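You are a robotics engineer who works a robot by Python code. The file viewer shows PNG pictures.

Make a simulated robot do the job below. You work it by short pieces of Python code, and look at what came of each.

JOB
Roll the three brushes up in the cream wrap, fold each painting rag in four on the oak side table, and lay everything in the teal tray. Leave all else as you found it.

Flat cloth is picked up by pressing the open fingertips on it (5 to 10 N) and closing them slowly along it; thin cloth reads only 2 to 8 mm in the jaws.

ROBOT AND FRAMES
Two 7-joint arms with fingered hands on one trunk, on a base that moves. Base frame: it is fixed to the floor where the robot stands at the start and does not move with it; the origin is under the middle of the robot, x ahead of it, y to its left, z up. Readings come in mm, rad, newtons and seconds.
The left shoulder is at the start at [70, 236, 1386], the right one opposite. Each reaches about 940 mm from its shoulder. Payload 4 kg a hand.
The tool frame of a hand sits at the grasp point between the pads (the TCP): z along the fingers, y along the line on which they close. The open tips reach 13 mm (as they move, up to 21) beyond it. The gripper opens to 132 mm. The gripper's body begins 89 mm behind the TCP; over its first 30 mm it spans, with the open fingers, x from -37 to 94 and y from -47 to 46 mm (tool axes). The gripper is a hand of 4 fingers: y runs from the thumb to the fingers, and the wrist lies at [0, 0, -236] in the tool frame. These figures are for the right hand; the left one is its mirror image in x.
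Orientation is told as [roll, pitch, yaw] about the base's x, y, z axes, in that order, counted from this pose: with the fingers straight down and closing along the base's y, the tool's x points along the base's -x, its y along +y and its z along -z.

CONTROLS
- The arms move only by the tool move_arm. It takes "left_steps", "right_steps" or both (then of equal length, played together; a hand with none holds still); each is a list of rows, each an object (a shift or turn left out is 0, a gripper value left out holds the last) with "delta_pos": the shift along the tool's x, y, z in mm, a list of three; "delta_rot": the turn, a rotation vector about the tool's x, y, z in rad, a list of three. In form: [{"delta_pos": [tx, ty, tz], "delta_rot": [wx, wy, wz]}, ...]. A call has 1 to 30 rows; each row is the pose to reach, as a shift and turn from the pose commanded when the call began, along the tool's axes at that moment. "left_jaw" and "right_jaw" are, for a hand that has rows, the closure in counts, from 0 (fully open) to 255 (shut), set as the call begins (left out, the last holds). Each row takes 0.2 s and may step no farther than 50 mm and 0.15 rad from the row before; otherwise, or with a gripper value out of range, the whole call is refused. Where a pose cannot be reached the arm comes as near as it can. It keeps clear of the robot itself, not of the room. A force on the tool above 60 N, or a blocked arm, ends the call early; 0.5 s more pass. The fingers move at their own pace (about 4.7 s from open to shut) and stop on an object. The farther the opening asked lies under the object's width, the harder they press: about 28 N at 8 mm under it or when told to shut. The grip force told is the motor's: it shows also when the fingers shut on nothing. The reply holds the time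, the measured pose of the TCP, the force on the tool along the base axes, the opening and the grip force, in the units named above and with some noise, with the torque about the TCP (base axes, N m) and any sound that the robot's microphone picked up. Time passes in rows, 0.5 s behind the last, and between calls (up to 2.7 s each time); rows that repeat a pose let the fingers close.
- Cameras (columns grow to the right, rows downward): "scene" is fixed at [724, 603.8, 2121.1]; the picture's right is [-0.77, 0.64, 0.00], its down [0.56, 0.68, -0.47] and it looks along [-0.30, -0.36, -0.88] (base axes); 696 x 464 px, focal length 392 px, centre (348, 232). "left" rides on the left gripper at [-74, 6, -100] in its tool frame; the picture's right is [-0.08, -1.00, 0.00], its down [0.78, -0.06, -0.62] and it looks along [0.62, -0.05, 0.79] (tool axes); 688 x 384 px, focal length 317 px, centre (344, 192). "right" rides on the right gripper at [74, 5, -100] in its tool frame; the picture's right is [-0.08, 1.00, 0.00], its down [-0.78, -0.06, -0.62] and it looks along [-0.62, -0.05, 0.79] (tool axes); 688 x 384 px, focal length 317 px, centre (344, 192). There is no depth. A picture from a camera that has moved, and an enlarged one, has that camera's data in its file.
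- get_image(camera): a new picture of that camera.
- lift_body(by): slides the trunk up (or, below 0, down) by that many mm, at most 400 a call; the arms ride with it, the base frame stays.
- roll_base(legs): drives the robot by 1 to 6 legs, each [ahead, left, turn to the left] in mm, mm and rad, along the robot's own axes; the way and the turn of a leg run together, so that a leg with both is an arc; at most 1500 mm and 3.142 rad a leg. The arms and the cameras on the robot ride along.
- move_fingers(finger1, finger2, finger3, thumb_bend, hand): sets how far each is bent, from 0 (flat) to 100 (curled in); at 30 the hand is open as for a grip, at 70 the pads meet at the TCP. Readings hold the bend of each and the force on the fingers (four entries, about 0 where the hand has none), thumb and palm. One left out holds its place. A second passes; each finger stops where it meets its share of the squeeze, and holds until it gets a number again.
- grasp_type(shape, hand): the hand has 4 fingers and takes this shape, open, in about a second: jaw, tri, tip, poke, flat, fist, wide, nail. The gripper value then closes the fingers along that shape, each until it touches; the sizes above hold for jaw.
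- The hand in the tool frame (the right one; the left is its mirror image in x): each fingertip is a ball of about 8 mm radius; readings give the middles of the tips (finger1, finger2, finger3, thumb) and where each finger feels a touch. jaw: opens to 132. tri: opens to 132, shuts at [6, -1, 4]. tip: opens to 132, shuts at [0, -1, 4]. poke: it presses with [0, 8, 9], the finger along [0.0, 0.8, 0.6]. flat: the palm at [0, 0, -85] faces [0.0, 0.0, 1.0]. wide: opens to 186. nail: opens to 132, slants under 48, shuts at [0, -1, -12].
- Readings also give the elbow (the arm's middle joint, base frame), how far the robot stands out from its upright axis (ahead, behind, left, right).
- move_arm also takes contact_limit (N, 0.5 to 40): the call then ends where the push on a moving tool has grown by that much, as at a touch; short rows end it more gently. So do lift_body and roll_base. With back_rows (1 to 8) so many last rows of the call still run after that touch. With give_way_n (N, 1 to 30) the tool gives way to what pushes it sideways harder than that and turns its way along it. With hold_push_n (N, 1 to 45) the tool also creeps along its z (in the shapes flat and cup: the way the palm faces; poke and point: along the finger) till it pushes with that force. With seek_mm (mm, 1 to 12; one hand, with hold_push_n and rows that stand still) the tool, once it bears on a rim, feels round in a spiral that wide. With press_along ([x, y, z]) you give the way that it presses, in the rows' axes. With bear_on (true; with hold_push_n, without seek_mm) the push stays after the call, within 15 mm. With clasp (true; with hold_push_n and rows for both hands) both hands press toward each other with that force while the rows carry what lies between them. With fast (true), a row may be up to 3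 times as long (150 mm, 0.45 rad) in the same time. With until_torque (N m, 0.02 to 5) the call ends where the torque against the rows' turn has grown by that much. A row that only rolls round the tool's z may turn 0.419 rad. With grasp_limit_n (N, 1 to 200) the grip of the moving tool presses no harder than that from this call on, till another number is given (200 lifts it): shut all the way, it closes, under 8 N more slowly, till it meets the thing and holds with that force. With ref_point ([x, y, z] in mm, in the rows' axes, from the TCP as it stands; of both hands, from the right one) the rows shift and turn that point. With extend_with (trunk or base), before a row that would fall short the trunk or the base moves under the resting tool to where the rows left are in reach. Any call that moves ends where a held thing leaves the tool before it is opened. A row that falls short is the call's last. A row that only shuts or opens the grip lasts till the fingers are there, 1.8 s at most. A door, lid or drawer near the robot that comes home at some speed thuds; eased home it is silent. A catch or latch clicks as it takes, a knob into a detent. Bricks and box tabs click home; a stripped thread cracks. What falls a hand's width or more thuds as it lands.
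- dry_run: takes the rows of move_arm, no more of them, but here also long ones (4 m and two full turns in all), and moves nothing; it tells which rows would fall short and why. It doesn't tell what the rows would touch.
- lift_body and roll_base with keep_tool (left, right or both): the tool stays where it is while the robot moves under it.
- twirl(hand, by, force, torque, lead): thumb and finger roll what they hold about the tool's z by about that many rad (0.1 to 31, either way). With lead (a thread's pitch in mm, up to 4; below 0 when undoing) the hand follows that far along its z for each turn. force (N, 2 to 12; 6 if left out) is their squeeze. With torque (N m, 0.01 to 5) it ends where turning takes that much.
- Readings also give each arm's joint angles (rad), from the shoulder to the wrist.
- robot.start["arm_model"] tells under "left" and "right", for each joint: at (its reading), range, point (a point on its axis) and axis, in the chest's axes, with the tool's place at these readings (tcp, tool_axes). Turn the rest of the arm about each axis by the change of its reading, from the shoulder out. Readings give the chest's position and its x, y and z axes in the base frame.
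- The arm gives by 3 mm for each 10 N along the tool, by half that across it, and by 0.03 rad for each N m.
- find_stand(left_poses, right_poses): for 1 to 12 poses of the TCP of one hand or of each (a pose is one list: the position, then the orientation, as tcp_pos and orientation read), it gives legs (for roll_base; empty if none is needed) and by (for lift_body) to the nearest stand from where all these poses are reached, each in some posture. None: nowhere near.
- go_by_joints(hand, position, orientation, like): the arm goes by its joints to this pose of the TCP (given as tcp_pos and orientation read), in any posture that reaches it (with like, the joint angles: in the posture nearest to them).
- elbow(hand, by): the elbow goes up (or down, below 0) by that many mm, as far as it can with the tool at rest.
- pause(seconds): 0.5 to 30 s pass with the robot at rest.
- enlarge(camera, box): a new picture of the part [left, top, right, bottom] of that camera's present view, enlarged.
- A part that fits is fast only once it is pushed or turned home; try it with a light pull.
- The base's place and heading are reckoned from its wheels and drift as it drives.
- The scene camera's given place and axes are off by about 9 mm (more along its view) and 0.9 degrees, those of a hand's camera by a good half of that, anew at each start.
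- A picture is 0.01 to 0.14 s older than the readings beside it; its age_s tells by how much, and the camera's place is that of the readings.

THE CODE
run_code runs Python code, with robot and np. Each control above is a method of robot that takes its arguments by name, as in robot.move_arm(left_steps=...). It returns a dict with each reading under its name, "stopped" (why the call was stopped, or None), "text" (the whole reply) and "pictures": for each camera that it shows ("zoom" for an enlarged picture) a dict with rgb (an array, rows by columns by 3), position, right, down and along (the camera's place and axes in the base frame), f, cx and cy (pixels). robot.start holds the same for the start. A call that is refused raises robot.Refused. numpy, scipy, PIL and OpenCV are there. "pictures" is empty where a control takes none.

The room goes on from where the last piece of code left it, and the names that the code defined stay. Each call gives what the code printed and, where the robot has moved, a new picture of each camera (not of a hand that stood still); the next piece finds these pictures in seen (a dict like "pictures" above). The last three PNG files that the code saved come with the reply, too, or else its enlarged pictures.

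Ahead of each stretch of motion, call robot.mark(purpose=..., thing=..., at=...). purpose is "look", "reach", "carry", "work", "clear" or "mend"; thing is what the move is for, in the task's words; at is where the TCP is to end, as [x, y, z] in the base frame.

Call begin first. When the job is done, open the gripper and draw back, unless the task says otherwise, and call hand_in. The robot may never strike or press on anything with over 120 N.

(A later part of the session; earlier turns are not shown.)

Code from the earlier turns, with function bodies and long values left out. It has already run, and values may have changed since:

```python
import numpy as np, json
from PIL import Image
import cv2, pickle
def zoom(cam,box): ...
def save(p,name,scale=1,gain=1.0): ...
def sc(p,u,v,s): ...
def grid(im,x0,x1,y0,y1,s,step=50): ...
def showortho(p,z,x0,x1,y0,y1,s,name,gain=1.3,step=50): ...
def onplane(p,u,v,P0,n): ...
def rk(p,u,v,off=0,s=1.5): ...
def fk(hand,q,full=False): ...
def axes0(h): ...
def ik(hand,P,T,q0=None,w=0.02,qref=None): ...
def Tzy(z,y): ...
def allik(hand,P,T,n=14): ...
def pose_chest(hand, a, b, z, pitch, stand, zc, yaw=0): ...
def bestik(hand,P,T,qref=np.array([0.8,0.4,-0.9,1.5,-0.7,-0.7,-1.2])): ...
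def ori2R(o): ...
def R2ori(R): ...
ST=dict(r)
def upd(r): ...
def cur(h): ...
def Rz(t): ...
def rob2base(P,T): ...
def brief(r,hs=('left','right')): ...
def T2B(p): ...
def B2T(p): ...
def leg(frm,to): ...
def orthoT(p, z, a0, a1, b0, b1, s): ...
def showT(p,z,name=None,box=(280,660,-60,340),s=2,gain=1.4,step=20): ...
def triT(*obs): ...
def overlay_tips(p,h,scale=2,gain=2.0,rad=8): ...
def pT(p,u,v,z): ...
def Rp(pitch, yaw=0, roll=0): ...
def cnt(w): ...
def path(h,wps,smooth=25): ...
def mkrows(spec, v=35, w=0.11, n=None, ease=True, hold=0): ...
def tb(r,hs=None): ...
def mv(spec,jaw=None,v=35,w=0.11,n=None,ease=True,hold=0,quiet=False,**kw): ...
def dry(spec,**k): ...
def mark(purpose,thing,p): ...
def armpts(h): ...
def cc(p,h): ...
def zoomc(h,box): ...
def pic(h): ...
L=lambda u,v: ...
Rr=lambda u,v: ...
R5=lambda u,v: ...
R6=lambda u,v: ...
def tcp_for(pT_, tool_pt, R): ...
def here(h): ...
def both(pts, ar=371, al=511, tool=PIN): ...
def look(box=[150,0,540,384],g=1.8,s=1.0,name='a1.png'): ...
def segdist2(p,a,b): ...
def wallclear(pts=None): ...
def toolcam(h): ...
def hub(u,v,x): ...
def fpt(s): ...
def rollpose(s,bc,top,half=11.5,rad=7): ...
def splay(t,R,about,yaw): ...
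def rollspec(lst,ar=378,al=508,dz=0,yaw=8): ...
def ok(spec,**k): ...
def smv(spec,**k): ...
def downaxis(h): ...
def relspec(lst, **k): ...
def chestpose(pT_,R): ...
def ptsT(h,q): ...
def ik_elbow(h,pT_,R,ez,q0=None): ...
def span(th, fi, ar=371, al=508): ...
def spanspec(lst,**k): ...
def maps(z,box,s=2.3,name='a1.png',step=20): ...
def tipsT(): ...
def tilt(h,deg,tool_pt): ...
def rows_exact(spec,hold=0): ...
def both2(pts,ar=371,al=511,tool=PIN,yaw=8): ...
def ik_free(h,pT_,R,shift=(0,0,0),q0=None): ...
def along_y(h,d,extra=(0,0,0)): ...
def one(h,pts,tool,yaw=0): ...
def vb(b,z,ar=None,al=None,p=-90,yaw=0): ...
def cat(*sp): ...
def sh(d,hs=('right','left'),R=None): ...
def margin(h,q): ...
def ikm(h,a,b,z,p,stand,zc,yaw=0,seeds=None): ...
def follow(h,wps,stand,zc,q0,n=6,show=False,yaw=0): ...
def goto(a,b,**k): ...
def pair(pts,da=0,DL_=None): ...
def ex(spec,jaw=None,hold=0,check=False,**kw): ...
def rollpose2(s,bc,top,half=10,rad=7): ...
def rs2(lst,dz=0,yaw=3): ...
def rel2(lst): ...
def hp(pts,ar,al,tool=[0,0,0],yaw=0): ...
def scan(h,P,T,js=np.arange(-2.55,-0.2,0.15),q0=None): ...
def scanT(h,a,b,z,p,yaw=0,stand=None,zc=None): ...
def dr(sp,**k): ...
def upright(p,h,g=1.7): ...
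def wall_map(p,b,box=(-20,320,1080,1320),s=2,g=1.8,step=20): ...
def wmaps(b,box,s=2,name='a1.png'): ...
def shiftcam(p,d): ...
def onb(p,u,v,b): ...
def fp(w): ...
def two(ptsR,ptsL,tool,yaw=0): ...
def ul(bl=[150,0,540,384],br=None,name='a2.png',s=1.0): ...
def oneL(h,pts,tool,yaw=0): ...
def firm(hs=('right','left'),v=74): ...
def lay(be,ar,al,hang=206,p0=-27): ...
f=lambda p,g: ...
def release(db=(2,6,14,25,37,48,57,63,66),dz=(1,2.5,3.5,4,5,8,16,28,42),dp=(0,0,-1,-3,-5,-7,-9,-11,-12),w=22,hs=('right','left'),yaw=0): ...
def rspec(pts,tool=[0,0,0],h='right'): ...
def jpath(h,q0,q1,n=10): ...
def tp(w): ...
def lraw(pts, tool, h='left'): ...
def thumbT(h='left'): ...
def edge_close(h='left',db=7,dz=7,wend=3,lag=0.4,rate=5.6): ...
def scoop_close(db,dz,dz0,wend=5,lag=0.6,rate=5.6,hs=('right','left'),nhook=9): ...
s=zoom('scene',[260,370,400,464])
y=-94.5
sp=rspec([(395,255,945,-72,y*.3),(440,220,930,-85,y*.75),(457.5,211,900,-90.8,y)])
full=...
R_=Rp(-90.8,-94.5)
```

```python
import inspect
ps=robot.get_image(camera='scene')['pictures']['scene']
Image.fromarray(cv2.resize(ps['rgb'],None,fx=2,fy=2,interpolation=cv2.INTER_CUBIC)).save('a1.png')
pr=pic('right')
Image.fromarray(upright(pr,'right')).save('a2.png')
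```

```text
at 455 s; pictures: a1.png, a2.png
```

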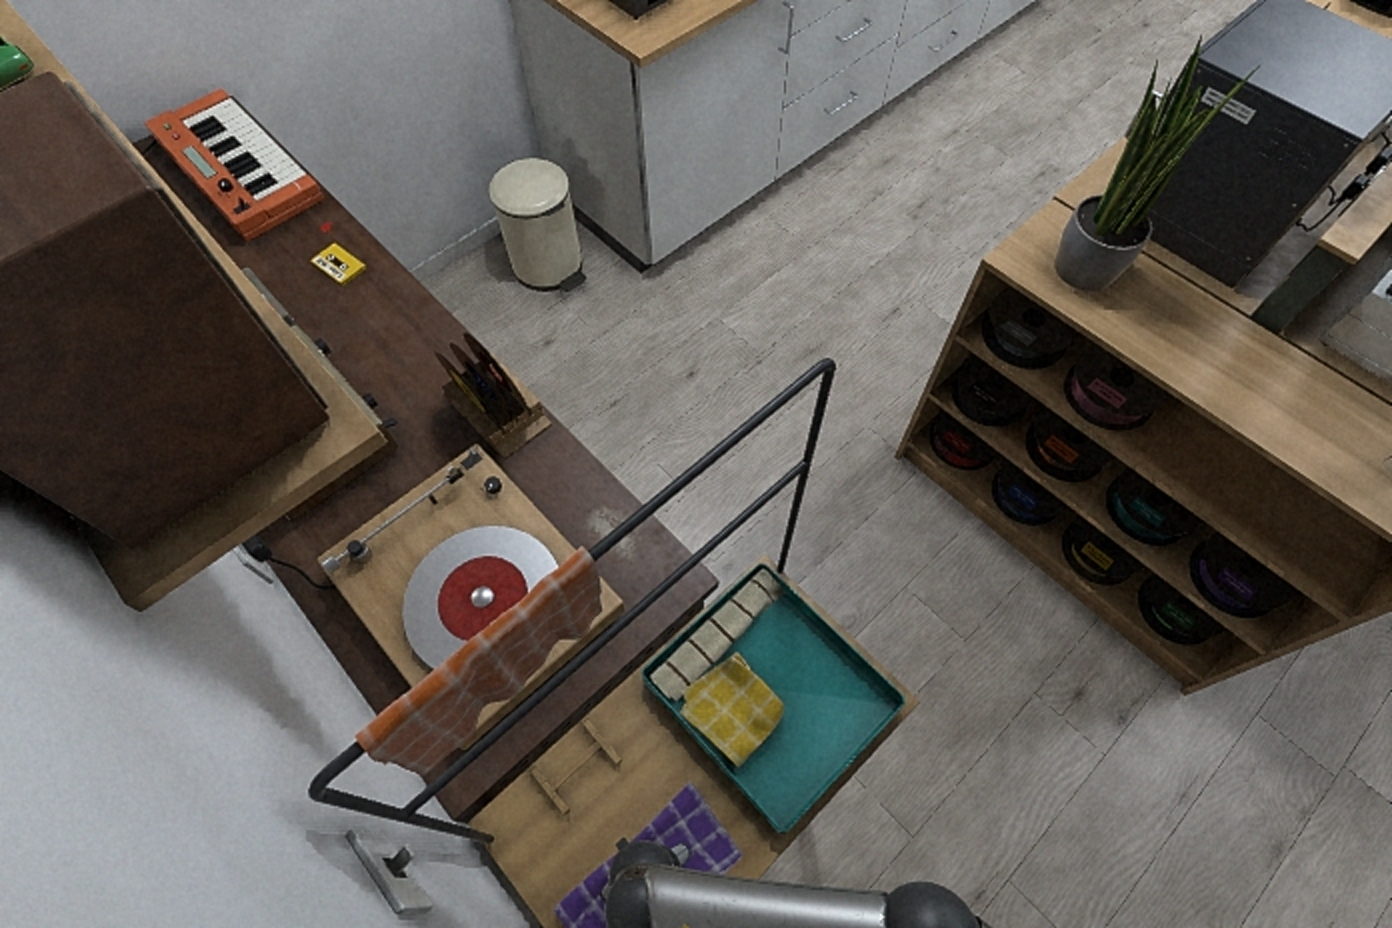

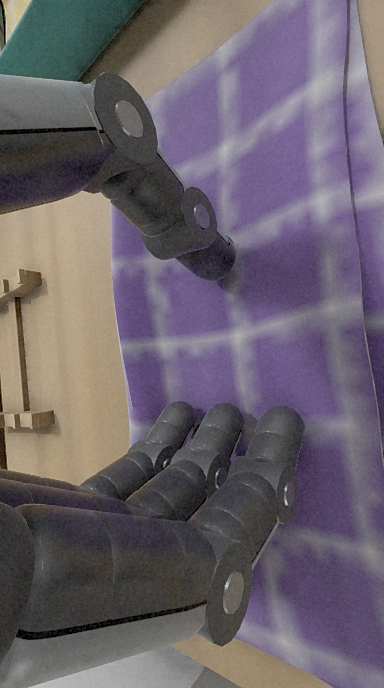

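```python
P=B2T(cur('right')[0]); print(P)
mark('work','purple painting rag',P)
ex({'right':[(P,Rp(-91.1,-94.5))]*12},jaw={'right':6},hold_push_n=7,grasp_limit_n=7.5)
z=zoomc('right',[150,30,520,354]); Image.fromarray(upright(z,'right')).save('a2.png')
```

```text
[459.7  211.76 872.9 ]
right t=458.3 T=[460.3 211.1 872.5] pitch=-89.6 F=[ 1.4 -0.5  7.6] w=7.4 g=6.3 ff=[0.0, 0.1, 0.0, 0.1, 0.0, 0.0] q=[ 1.63 -0.07 -2.03  0.8  -1.25  0.37  1.03] el=[ 287.  445. 1251.]
at 458 s; pictures: scene, right, a2.png
```

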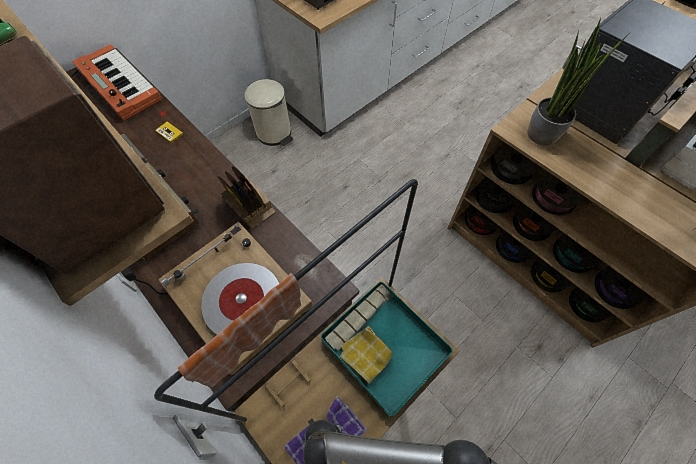

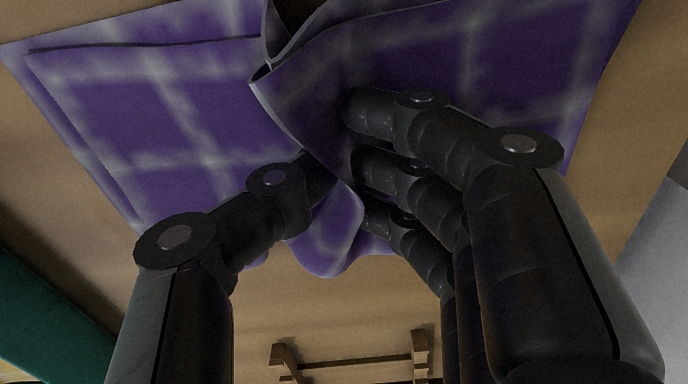

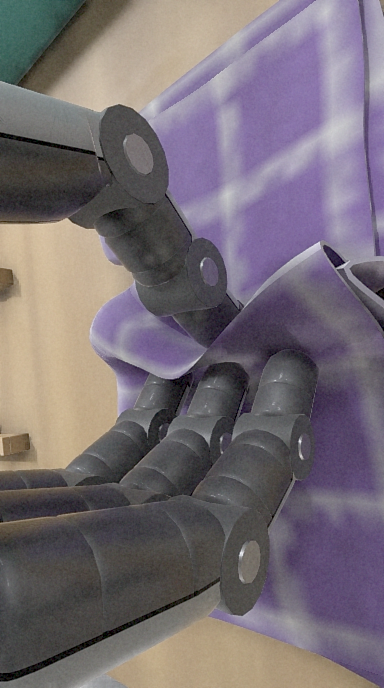

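```python
mark('work','purple painting rag',[460,211,985])
firm(('right',))
sp={'right':[(np.array([459,211,985.]),Rp(-90,-94.5))]}
print(dr(sp,v=12))
mv(sp,v=12)
z=zoomc('right',[100,0,588,384]); Image.fromarray(upright(z,'right')).save('a2.png')
pl=pic('left'); Image.fromarray(upright(pl,'left',2.0)).save('a1.png')
```

```text
right t=459.6 T=[459.6 211.1 872.7] pitch=-89.6 F=[ 0.3 -0.1  7.9] w=13.7 g=0.0 ff=[0.0, 0.0, 0.1, 0.0, 0.0, 0.0] q=[ 1.64 -0.07 -2.03  0.8  -1.25  0.37  1.03] el=[ 287.  445. 1251.]
[[70.0, 68.0, 70.0, 70.0]]
every row is in reach
right t=462.3 T=[459.4 211.5 980.9] pitch=-90.2 F=[-0.  -0.3  0.1] w=12.9 g=0.0 ff=[0.1, 0.1, 0.0, 0.0, 0.0, 0.2] q=[ 1.89 -0.1  -2.17  0.89 -1.27  0.63  1.1 ] el=[ 295.  459. 1332.]
at 463 s; pictures: scene, right, a2.png, a1.png
```

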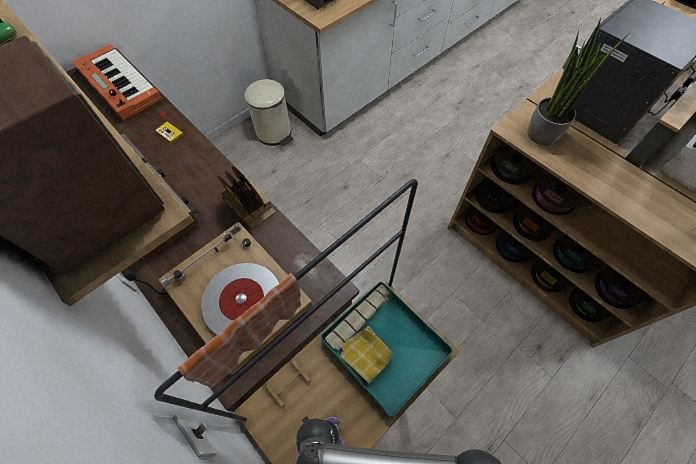

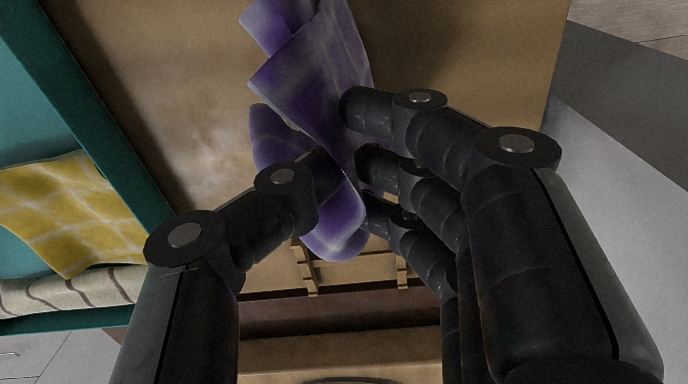

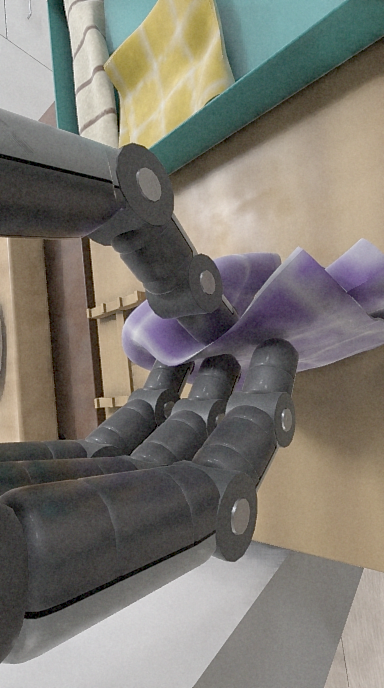

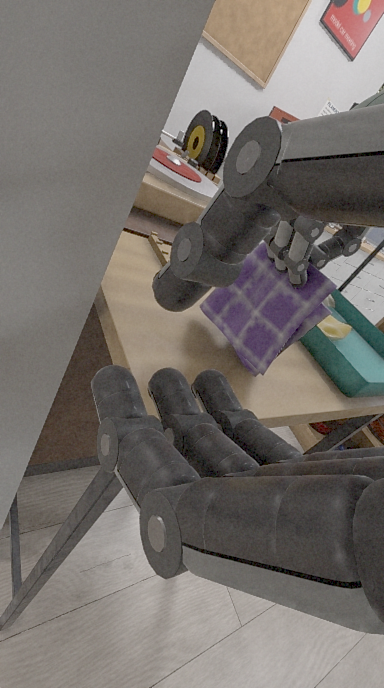

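```python
z=zoomc('left',[290,180,490,370]); im=upright(z,'left',2.0); Image.fromarray(cv2.resize(im,None,fx=1.5,fy=1.5,interpolation=cv2.INTER_CUBIC)).save('a1.png')
print(ST['right_fingertips'],ST['right_bend'])
print(robot.dry_run(right_steps=[{'delta_pos':[0,0,0]}])['text'][:100])
```

```text
[[23.0, 8.3, 4.5], [0.8, 12.0, 4.7], [-23.0, 8.3, 4.5], [-0.8, -6.9, 2.5]] [70.0, 68.0, 70.0, 71.0]
every row is in reach
right fingertips at the last pose, as now bent (base frame): [[761.0, 579.0, 9
at 464 s; pictures: scene, a1.png
```

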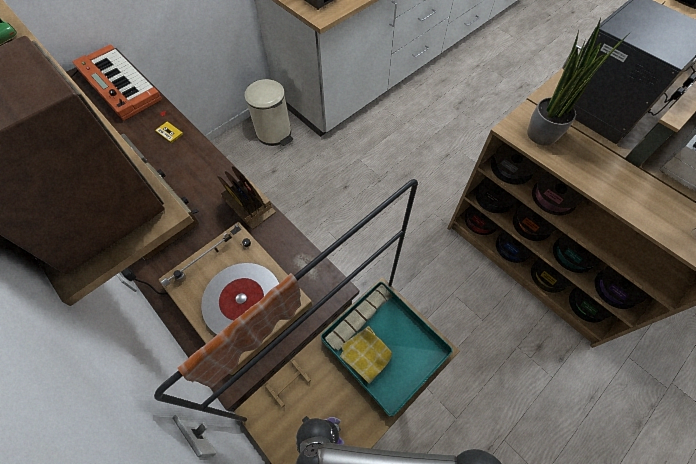

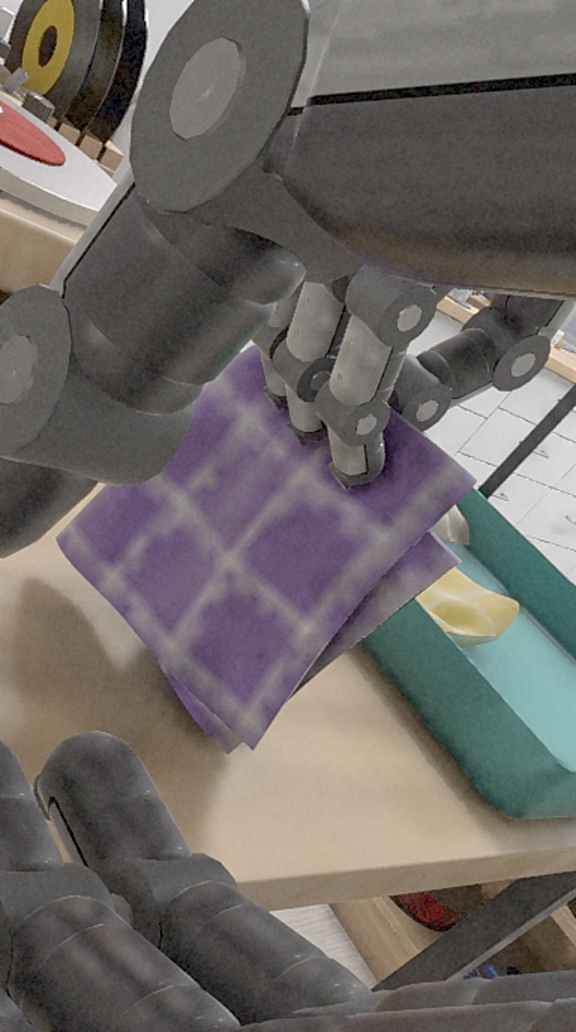

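```python
mark('work','purple painting rag',[455,140,988])
sp=rspec([(455,190,1000,-84,-55),(455,140,1000,-72,0)])
print(dr(sp,v=25,w=0.12))
smv(sp,v=25,w=0.12)
z=zoomc('left',[200,100,490,384]); im=upright(z,'left',2.0); Image.fromarray(cv2.resize(im,None,fx=1.3,fy=1.3,interpolation=cv2.INTER_CUBIC)).save('a1.png')
```

```text
every row is in reach
right t=467.7 T=[ 455.1  139.9 1000.4] pitch=-71.9 F=[-0.3 -0.1  0.2] w=12.9 g=0.2 ff=[0.0, 0.0, 0.1, 0.1, 0.1, 0.0] q=[ 1.96 -0.04 -2.21  1.05 -1.03  0.36 -0.38] el=[ 271.  461. 1355.]
at 468 s; pictures: scene, right, a1.png
```

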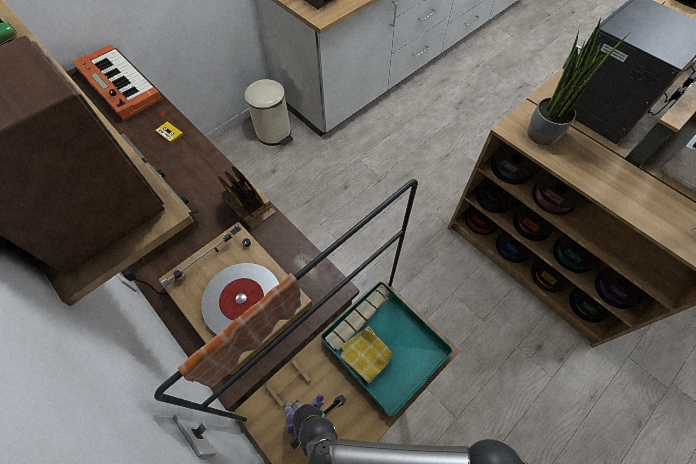

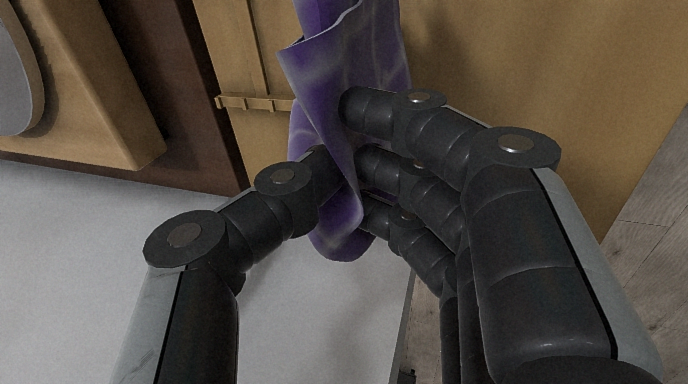

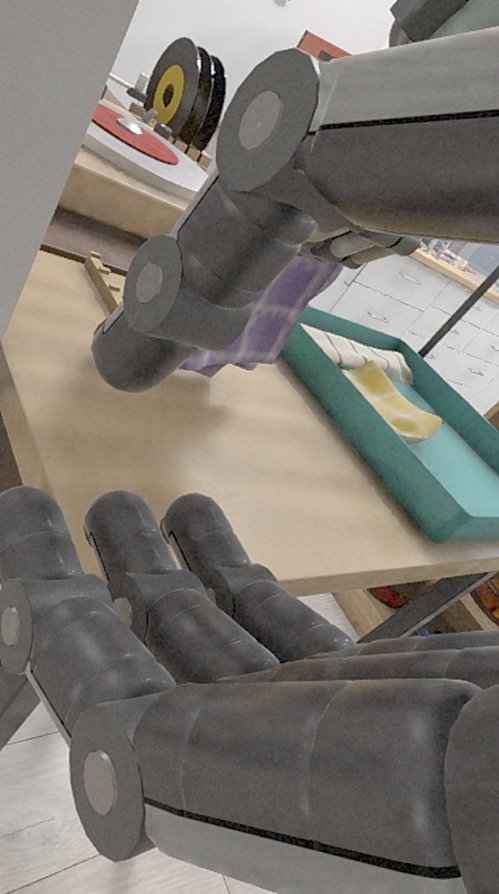

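```python
mark('work','purple painting rag',[455,287,889])
sp=rspec([(455,140,988,-68,0),(455,168,968,-64,0),(455,195,948,-60,0),(455,262,892,-52,0),(455,287,889,-50,0)])
print(dr(sp,v=16,w=0.1))
smv(sp,v=16,w=0.1)
pl=pic('left'); pr=pic('right')
Image.fromarray(np.hstack([showT(pl,866,box=(340,600,100,340),s=2.3,gain=1.9),showT(pr,866,box=(340,600,100,340),s=2.3,gain=1.6)])).save('a1.png')
z=zoomc('left',[200,100,490,384]); im=upright(z,'left',2.0); Image.fromarray(cv2.resize(im,None,fx=1.3,fy=1.3,interpolation=cv2.INTER_CUBIC)).save('a2.png')
```

```text
every row is in reach
right t=471.4 T=[455.9 288.3 888.8] pitch=-50.3 F=[-0.6  0.   0.2] w=12.9 g=0.0 ff=[0.0, 0.0, 0.0, 0.1, 0.1, 0.1] q=[ 1.87  0.04 -2.23  1.89 -1.05 -0.58  0.28] el=[ 245.  449. 1326.]
at 471 s; pictures: scene, right, a1.png, a2.png
```

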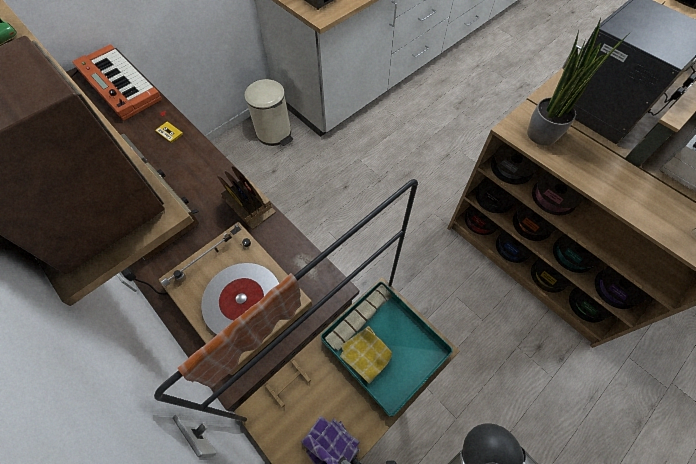

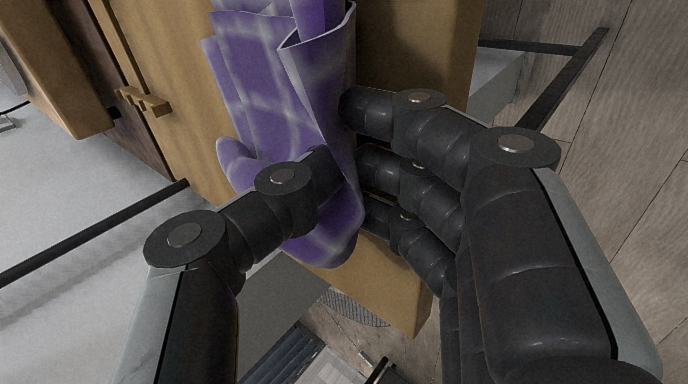

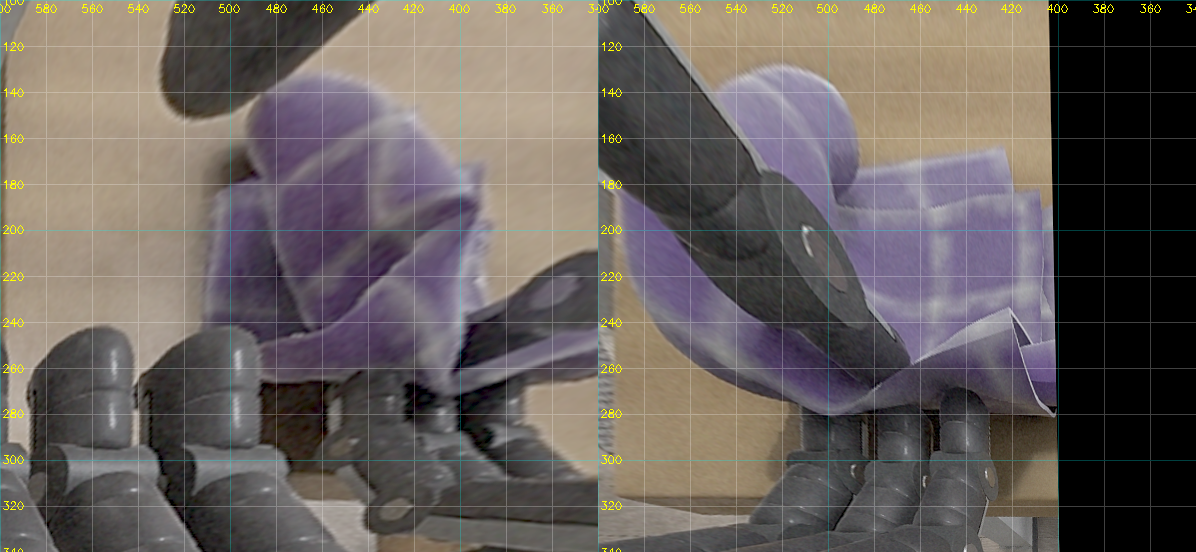

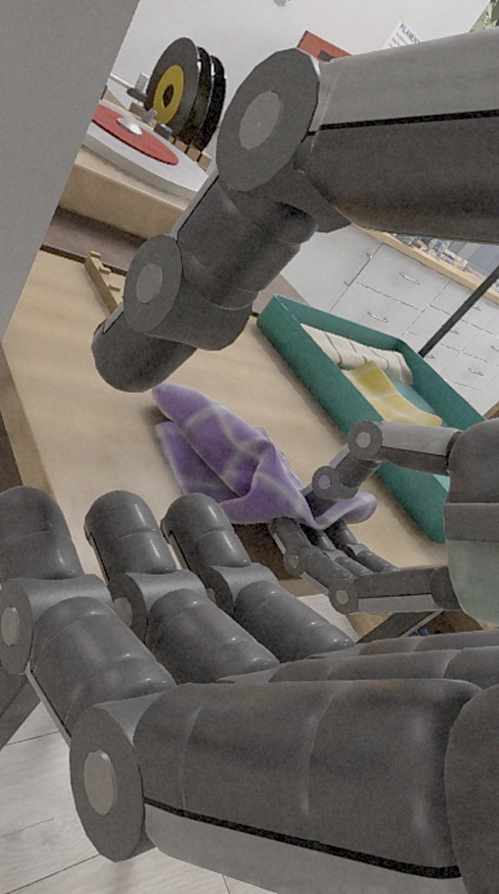

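```python
z=zoomc('left',[270,160,400,300]); im=upright(z,'left',2.0); a=cv2.resize(im,None,fx=2,fy=2,interpolation=cv2.INTER_CUBIC); Image.fromarray(a).save('a1.png')
z=zoomc('right',[190,0,420,290]); im=upright(z,'right',1.7); Image.fromarray(cv2.resize(im,None,fx=2,fy=2,interpolation=cv2.INTER_CUBIC)).save('a2.png')
z=zoom('scene',[285,400,385,464]); save(z,'a3.png',1.3,1.4)
```

```text
at 471 s; pictures: a1.png, a2.png, a3.png
```

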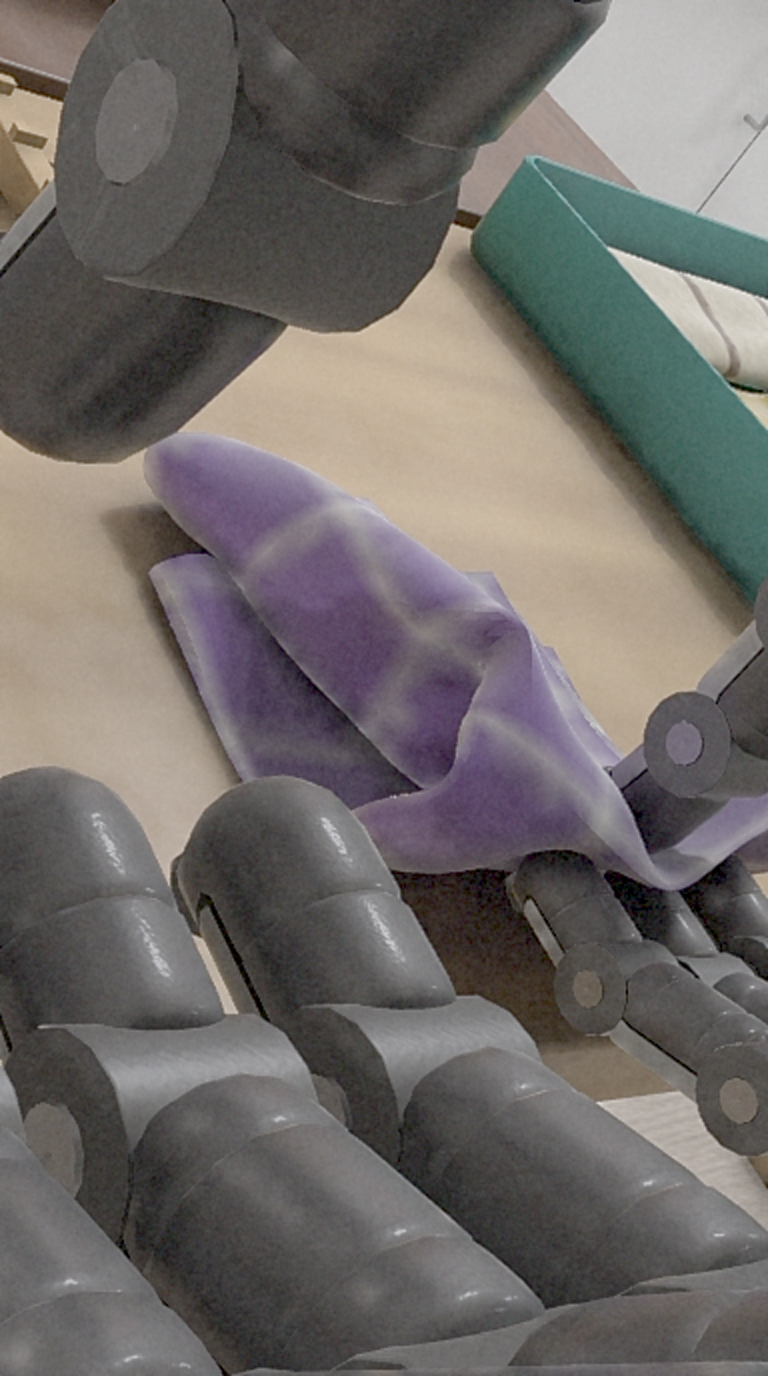

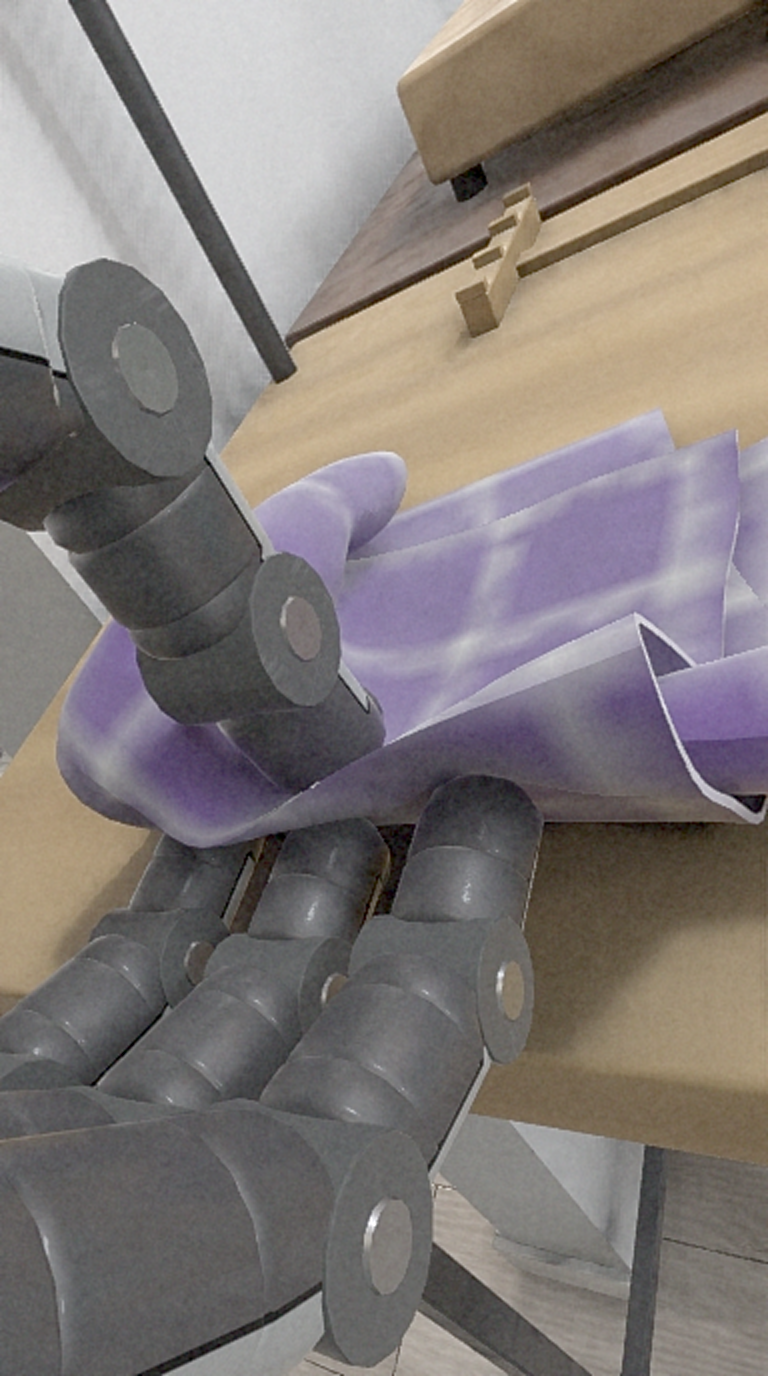

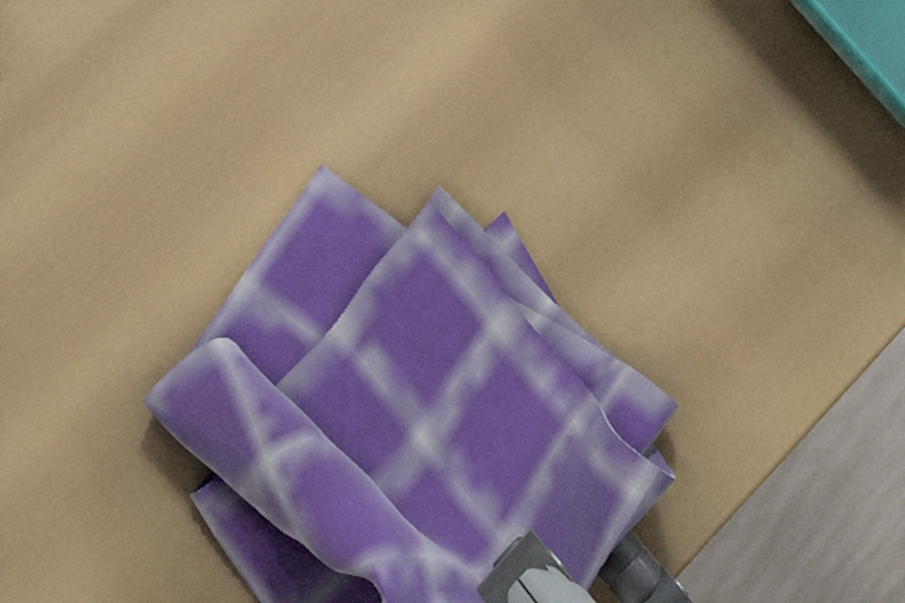

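```python
z=zoom('scene',[285,400,385,464])
showT(z,832,'a3.png',box=(360,580,130,330),s=4)
z2=zoomc('right',[180,0,400,200]); showT(z2,866,'a2.png',box=(360,580,130,330),s=4)
z3=zoomc('left',[290,170,400,290]); showT(z3,866,'a1.png',box=(360,580,130,330),s=4,gain=2)
```

```text
at 471 s; pictures: a3.png, a2.png, a1.png
```

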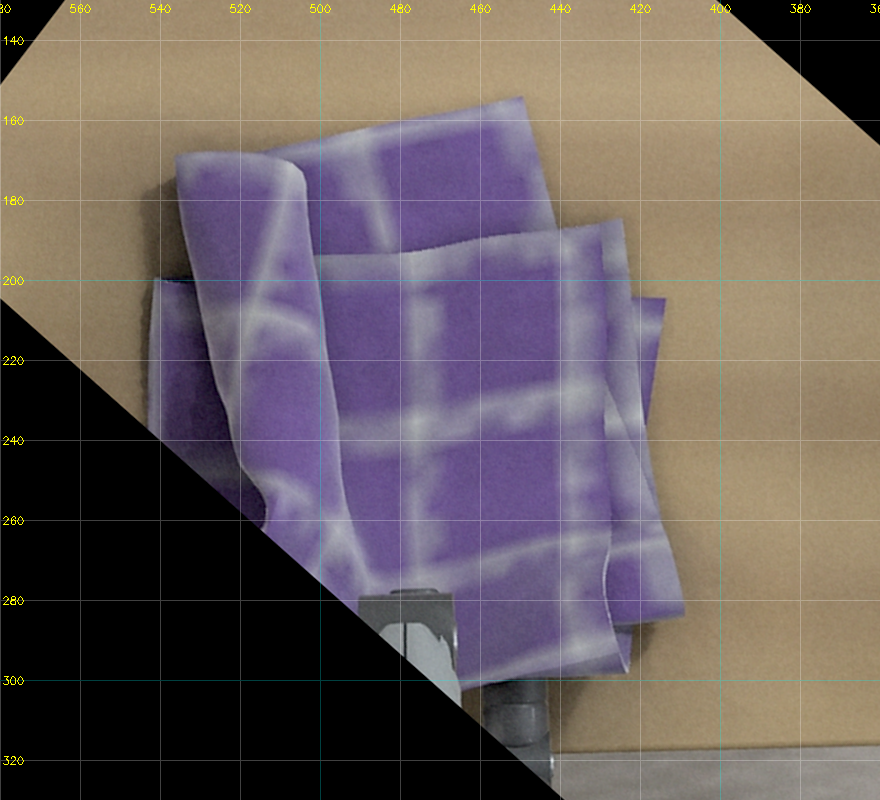

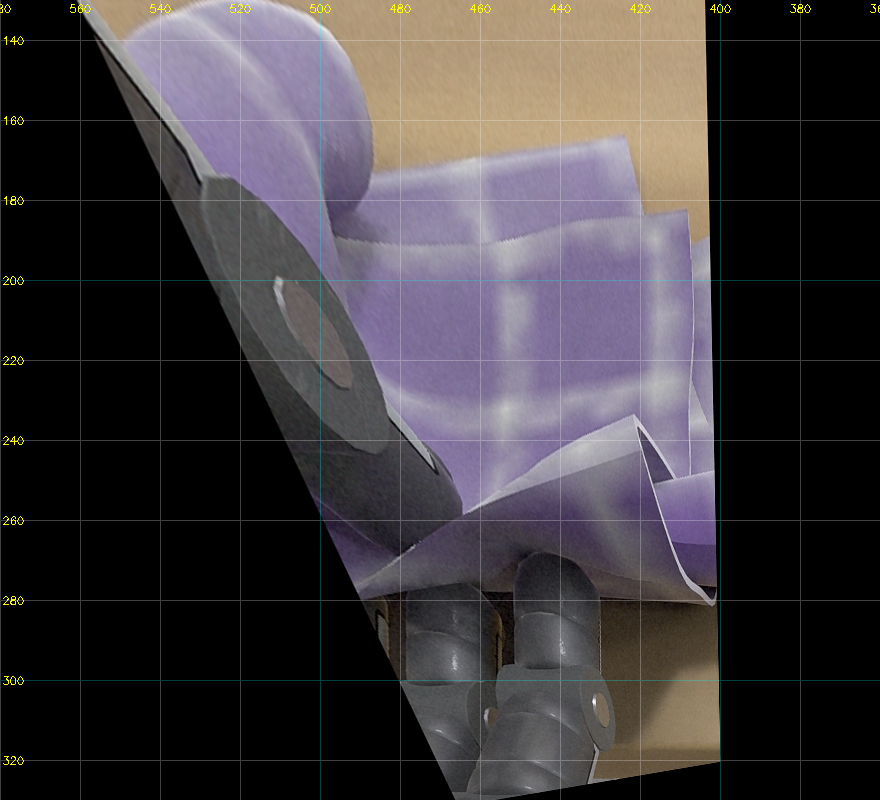

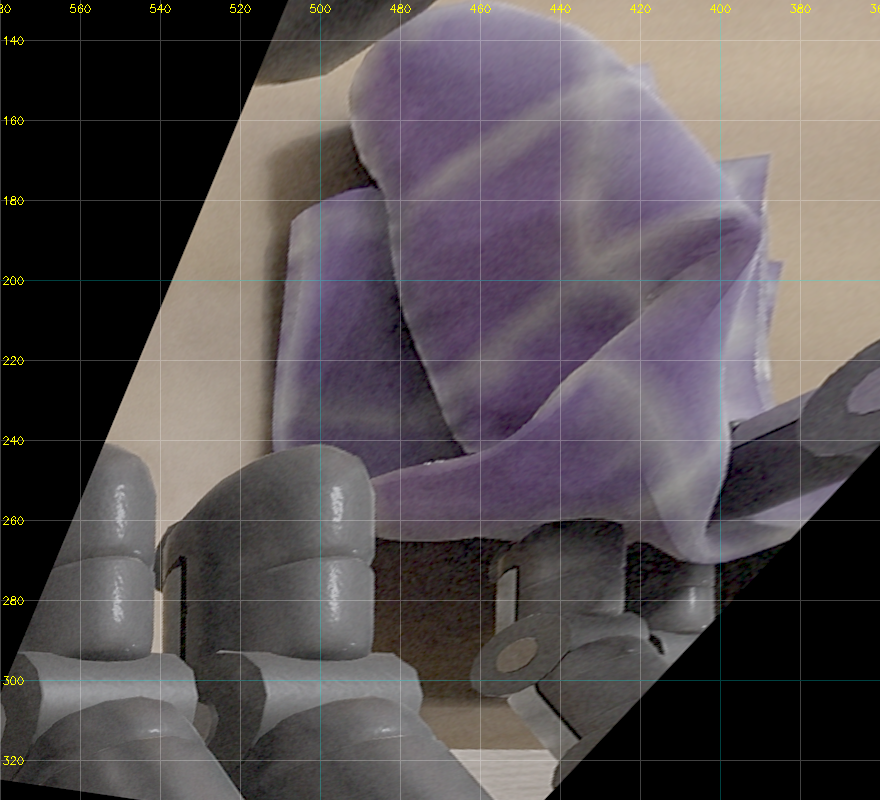

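```python
mark('clear','purple painting rag',[456,340,922])
release(db=(2,6,14,24,34,43,49,52),dz=(1,2.5,3,3,4,9,20,33),dp=(0,0,-1,-2,-3,-4,-5,-5),w=24,hs=('right',))
z=zoom('scene',[285,400,385,464])
showT(z,832,'a3.png',box=(360,580,130,330),s=4)
z2=zoomc('right',[100,0,400,280]); im=upright(z2,'right',1.7); Image.fromarray(cv2.resize(im,None,fx=1.5,fy=1.5,interpolation=cv2.INTER_CUBIC)).save('a2.png')
z=zoomc('left',[270,160,400,300]); im=upright(z,'left',2.0); a=cv2.resize(im,None,fx=1.5,fy=1.5,interpolation=cv2.INTER_CUBIC); Image.fromarray(a).save('a1.png')
```

```text
right t=473.5 T=[456.  339.8 921.7] pitch=-55.0 F=[-0.4  0.1  0.1] w=22.9 g=0.1 ff=[0.1, 0.0, 0.0, 0.0, 0.0, 0.1] q=[ 1.95  0.05 -2.13  2.04 -1.17 -0.46  0.42] el=[ 243.  458. 1357.]
at 474 s; pictures: scene, right, a3.png, a2.png, a1.png
```

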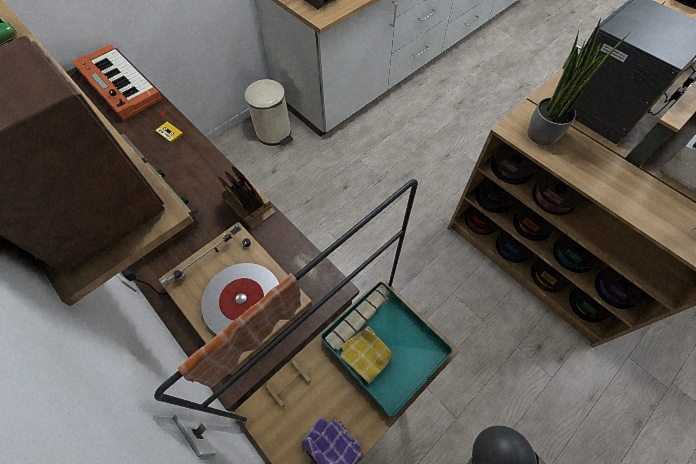

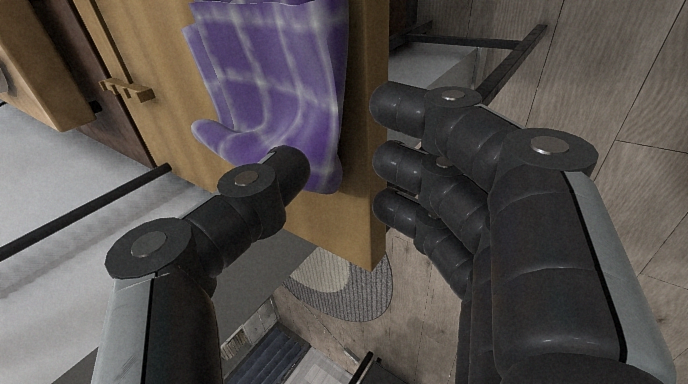

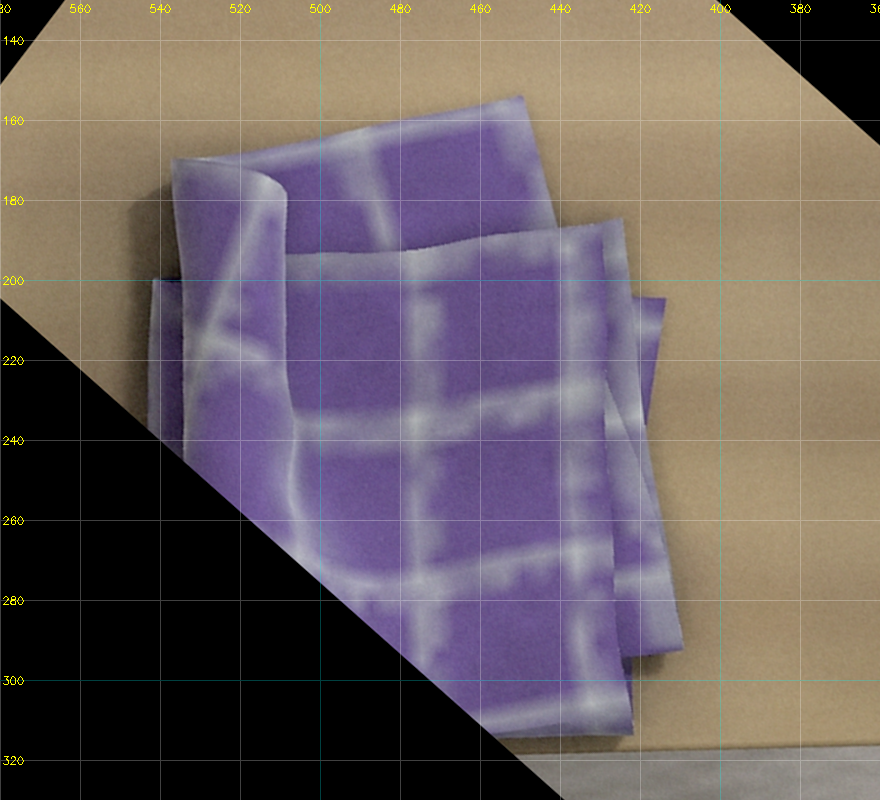

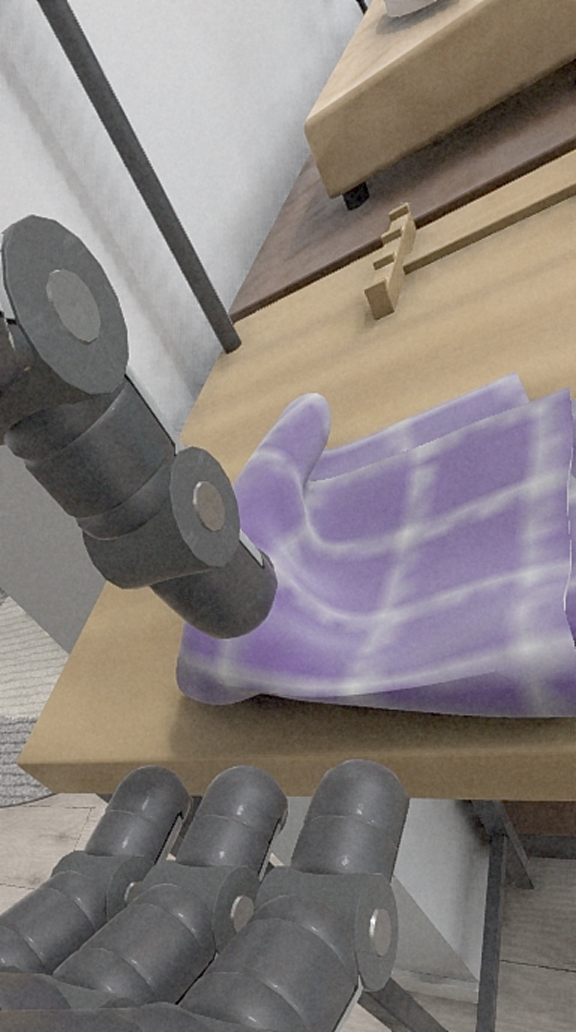

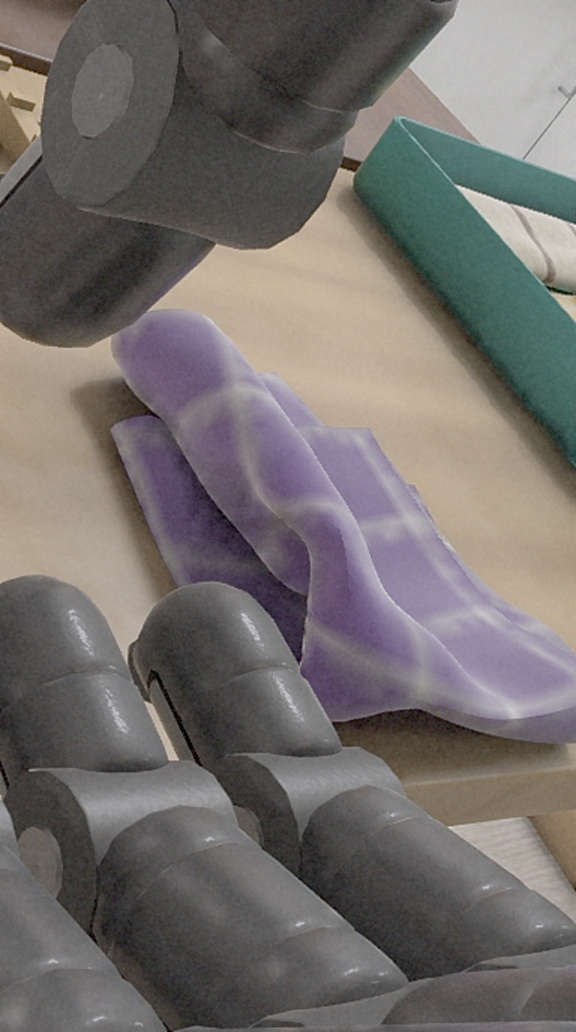

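```python
zs=zoom('scene',[295,410,375,464]); print(B2T(zs['position']).round())
zl=zoomc('left',[295,190,385,280]); zr=zoomc('right',[175,0,355,200])
print(B2T(zl['position']).round(),B2T(zr['position']).round(),zl['rgb'].shape,zr['rgb'].shape,zs['rgb'].shape)
save(zl,'a1.png',2,2.0); save(zr,'a2.png',2,1.6); save(zs,'a3.png',1.5,1.4)
```

```text
[ 434.  260. 2121.]
[ 727.  410. 1056.] [ 386.  404. 1003.] (384, 688, 3) (384, 688, 3) (464, 696, 3)
at 474 s; pictures: a1.png, a2.png, a3.png
```

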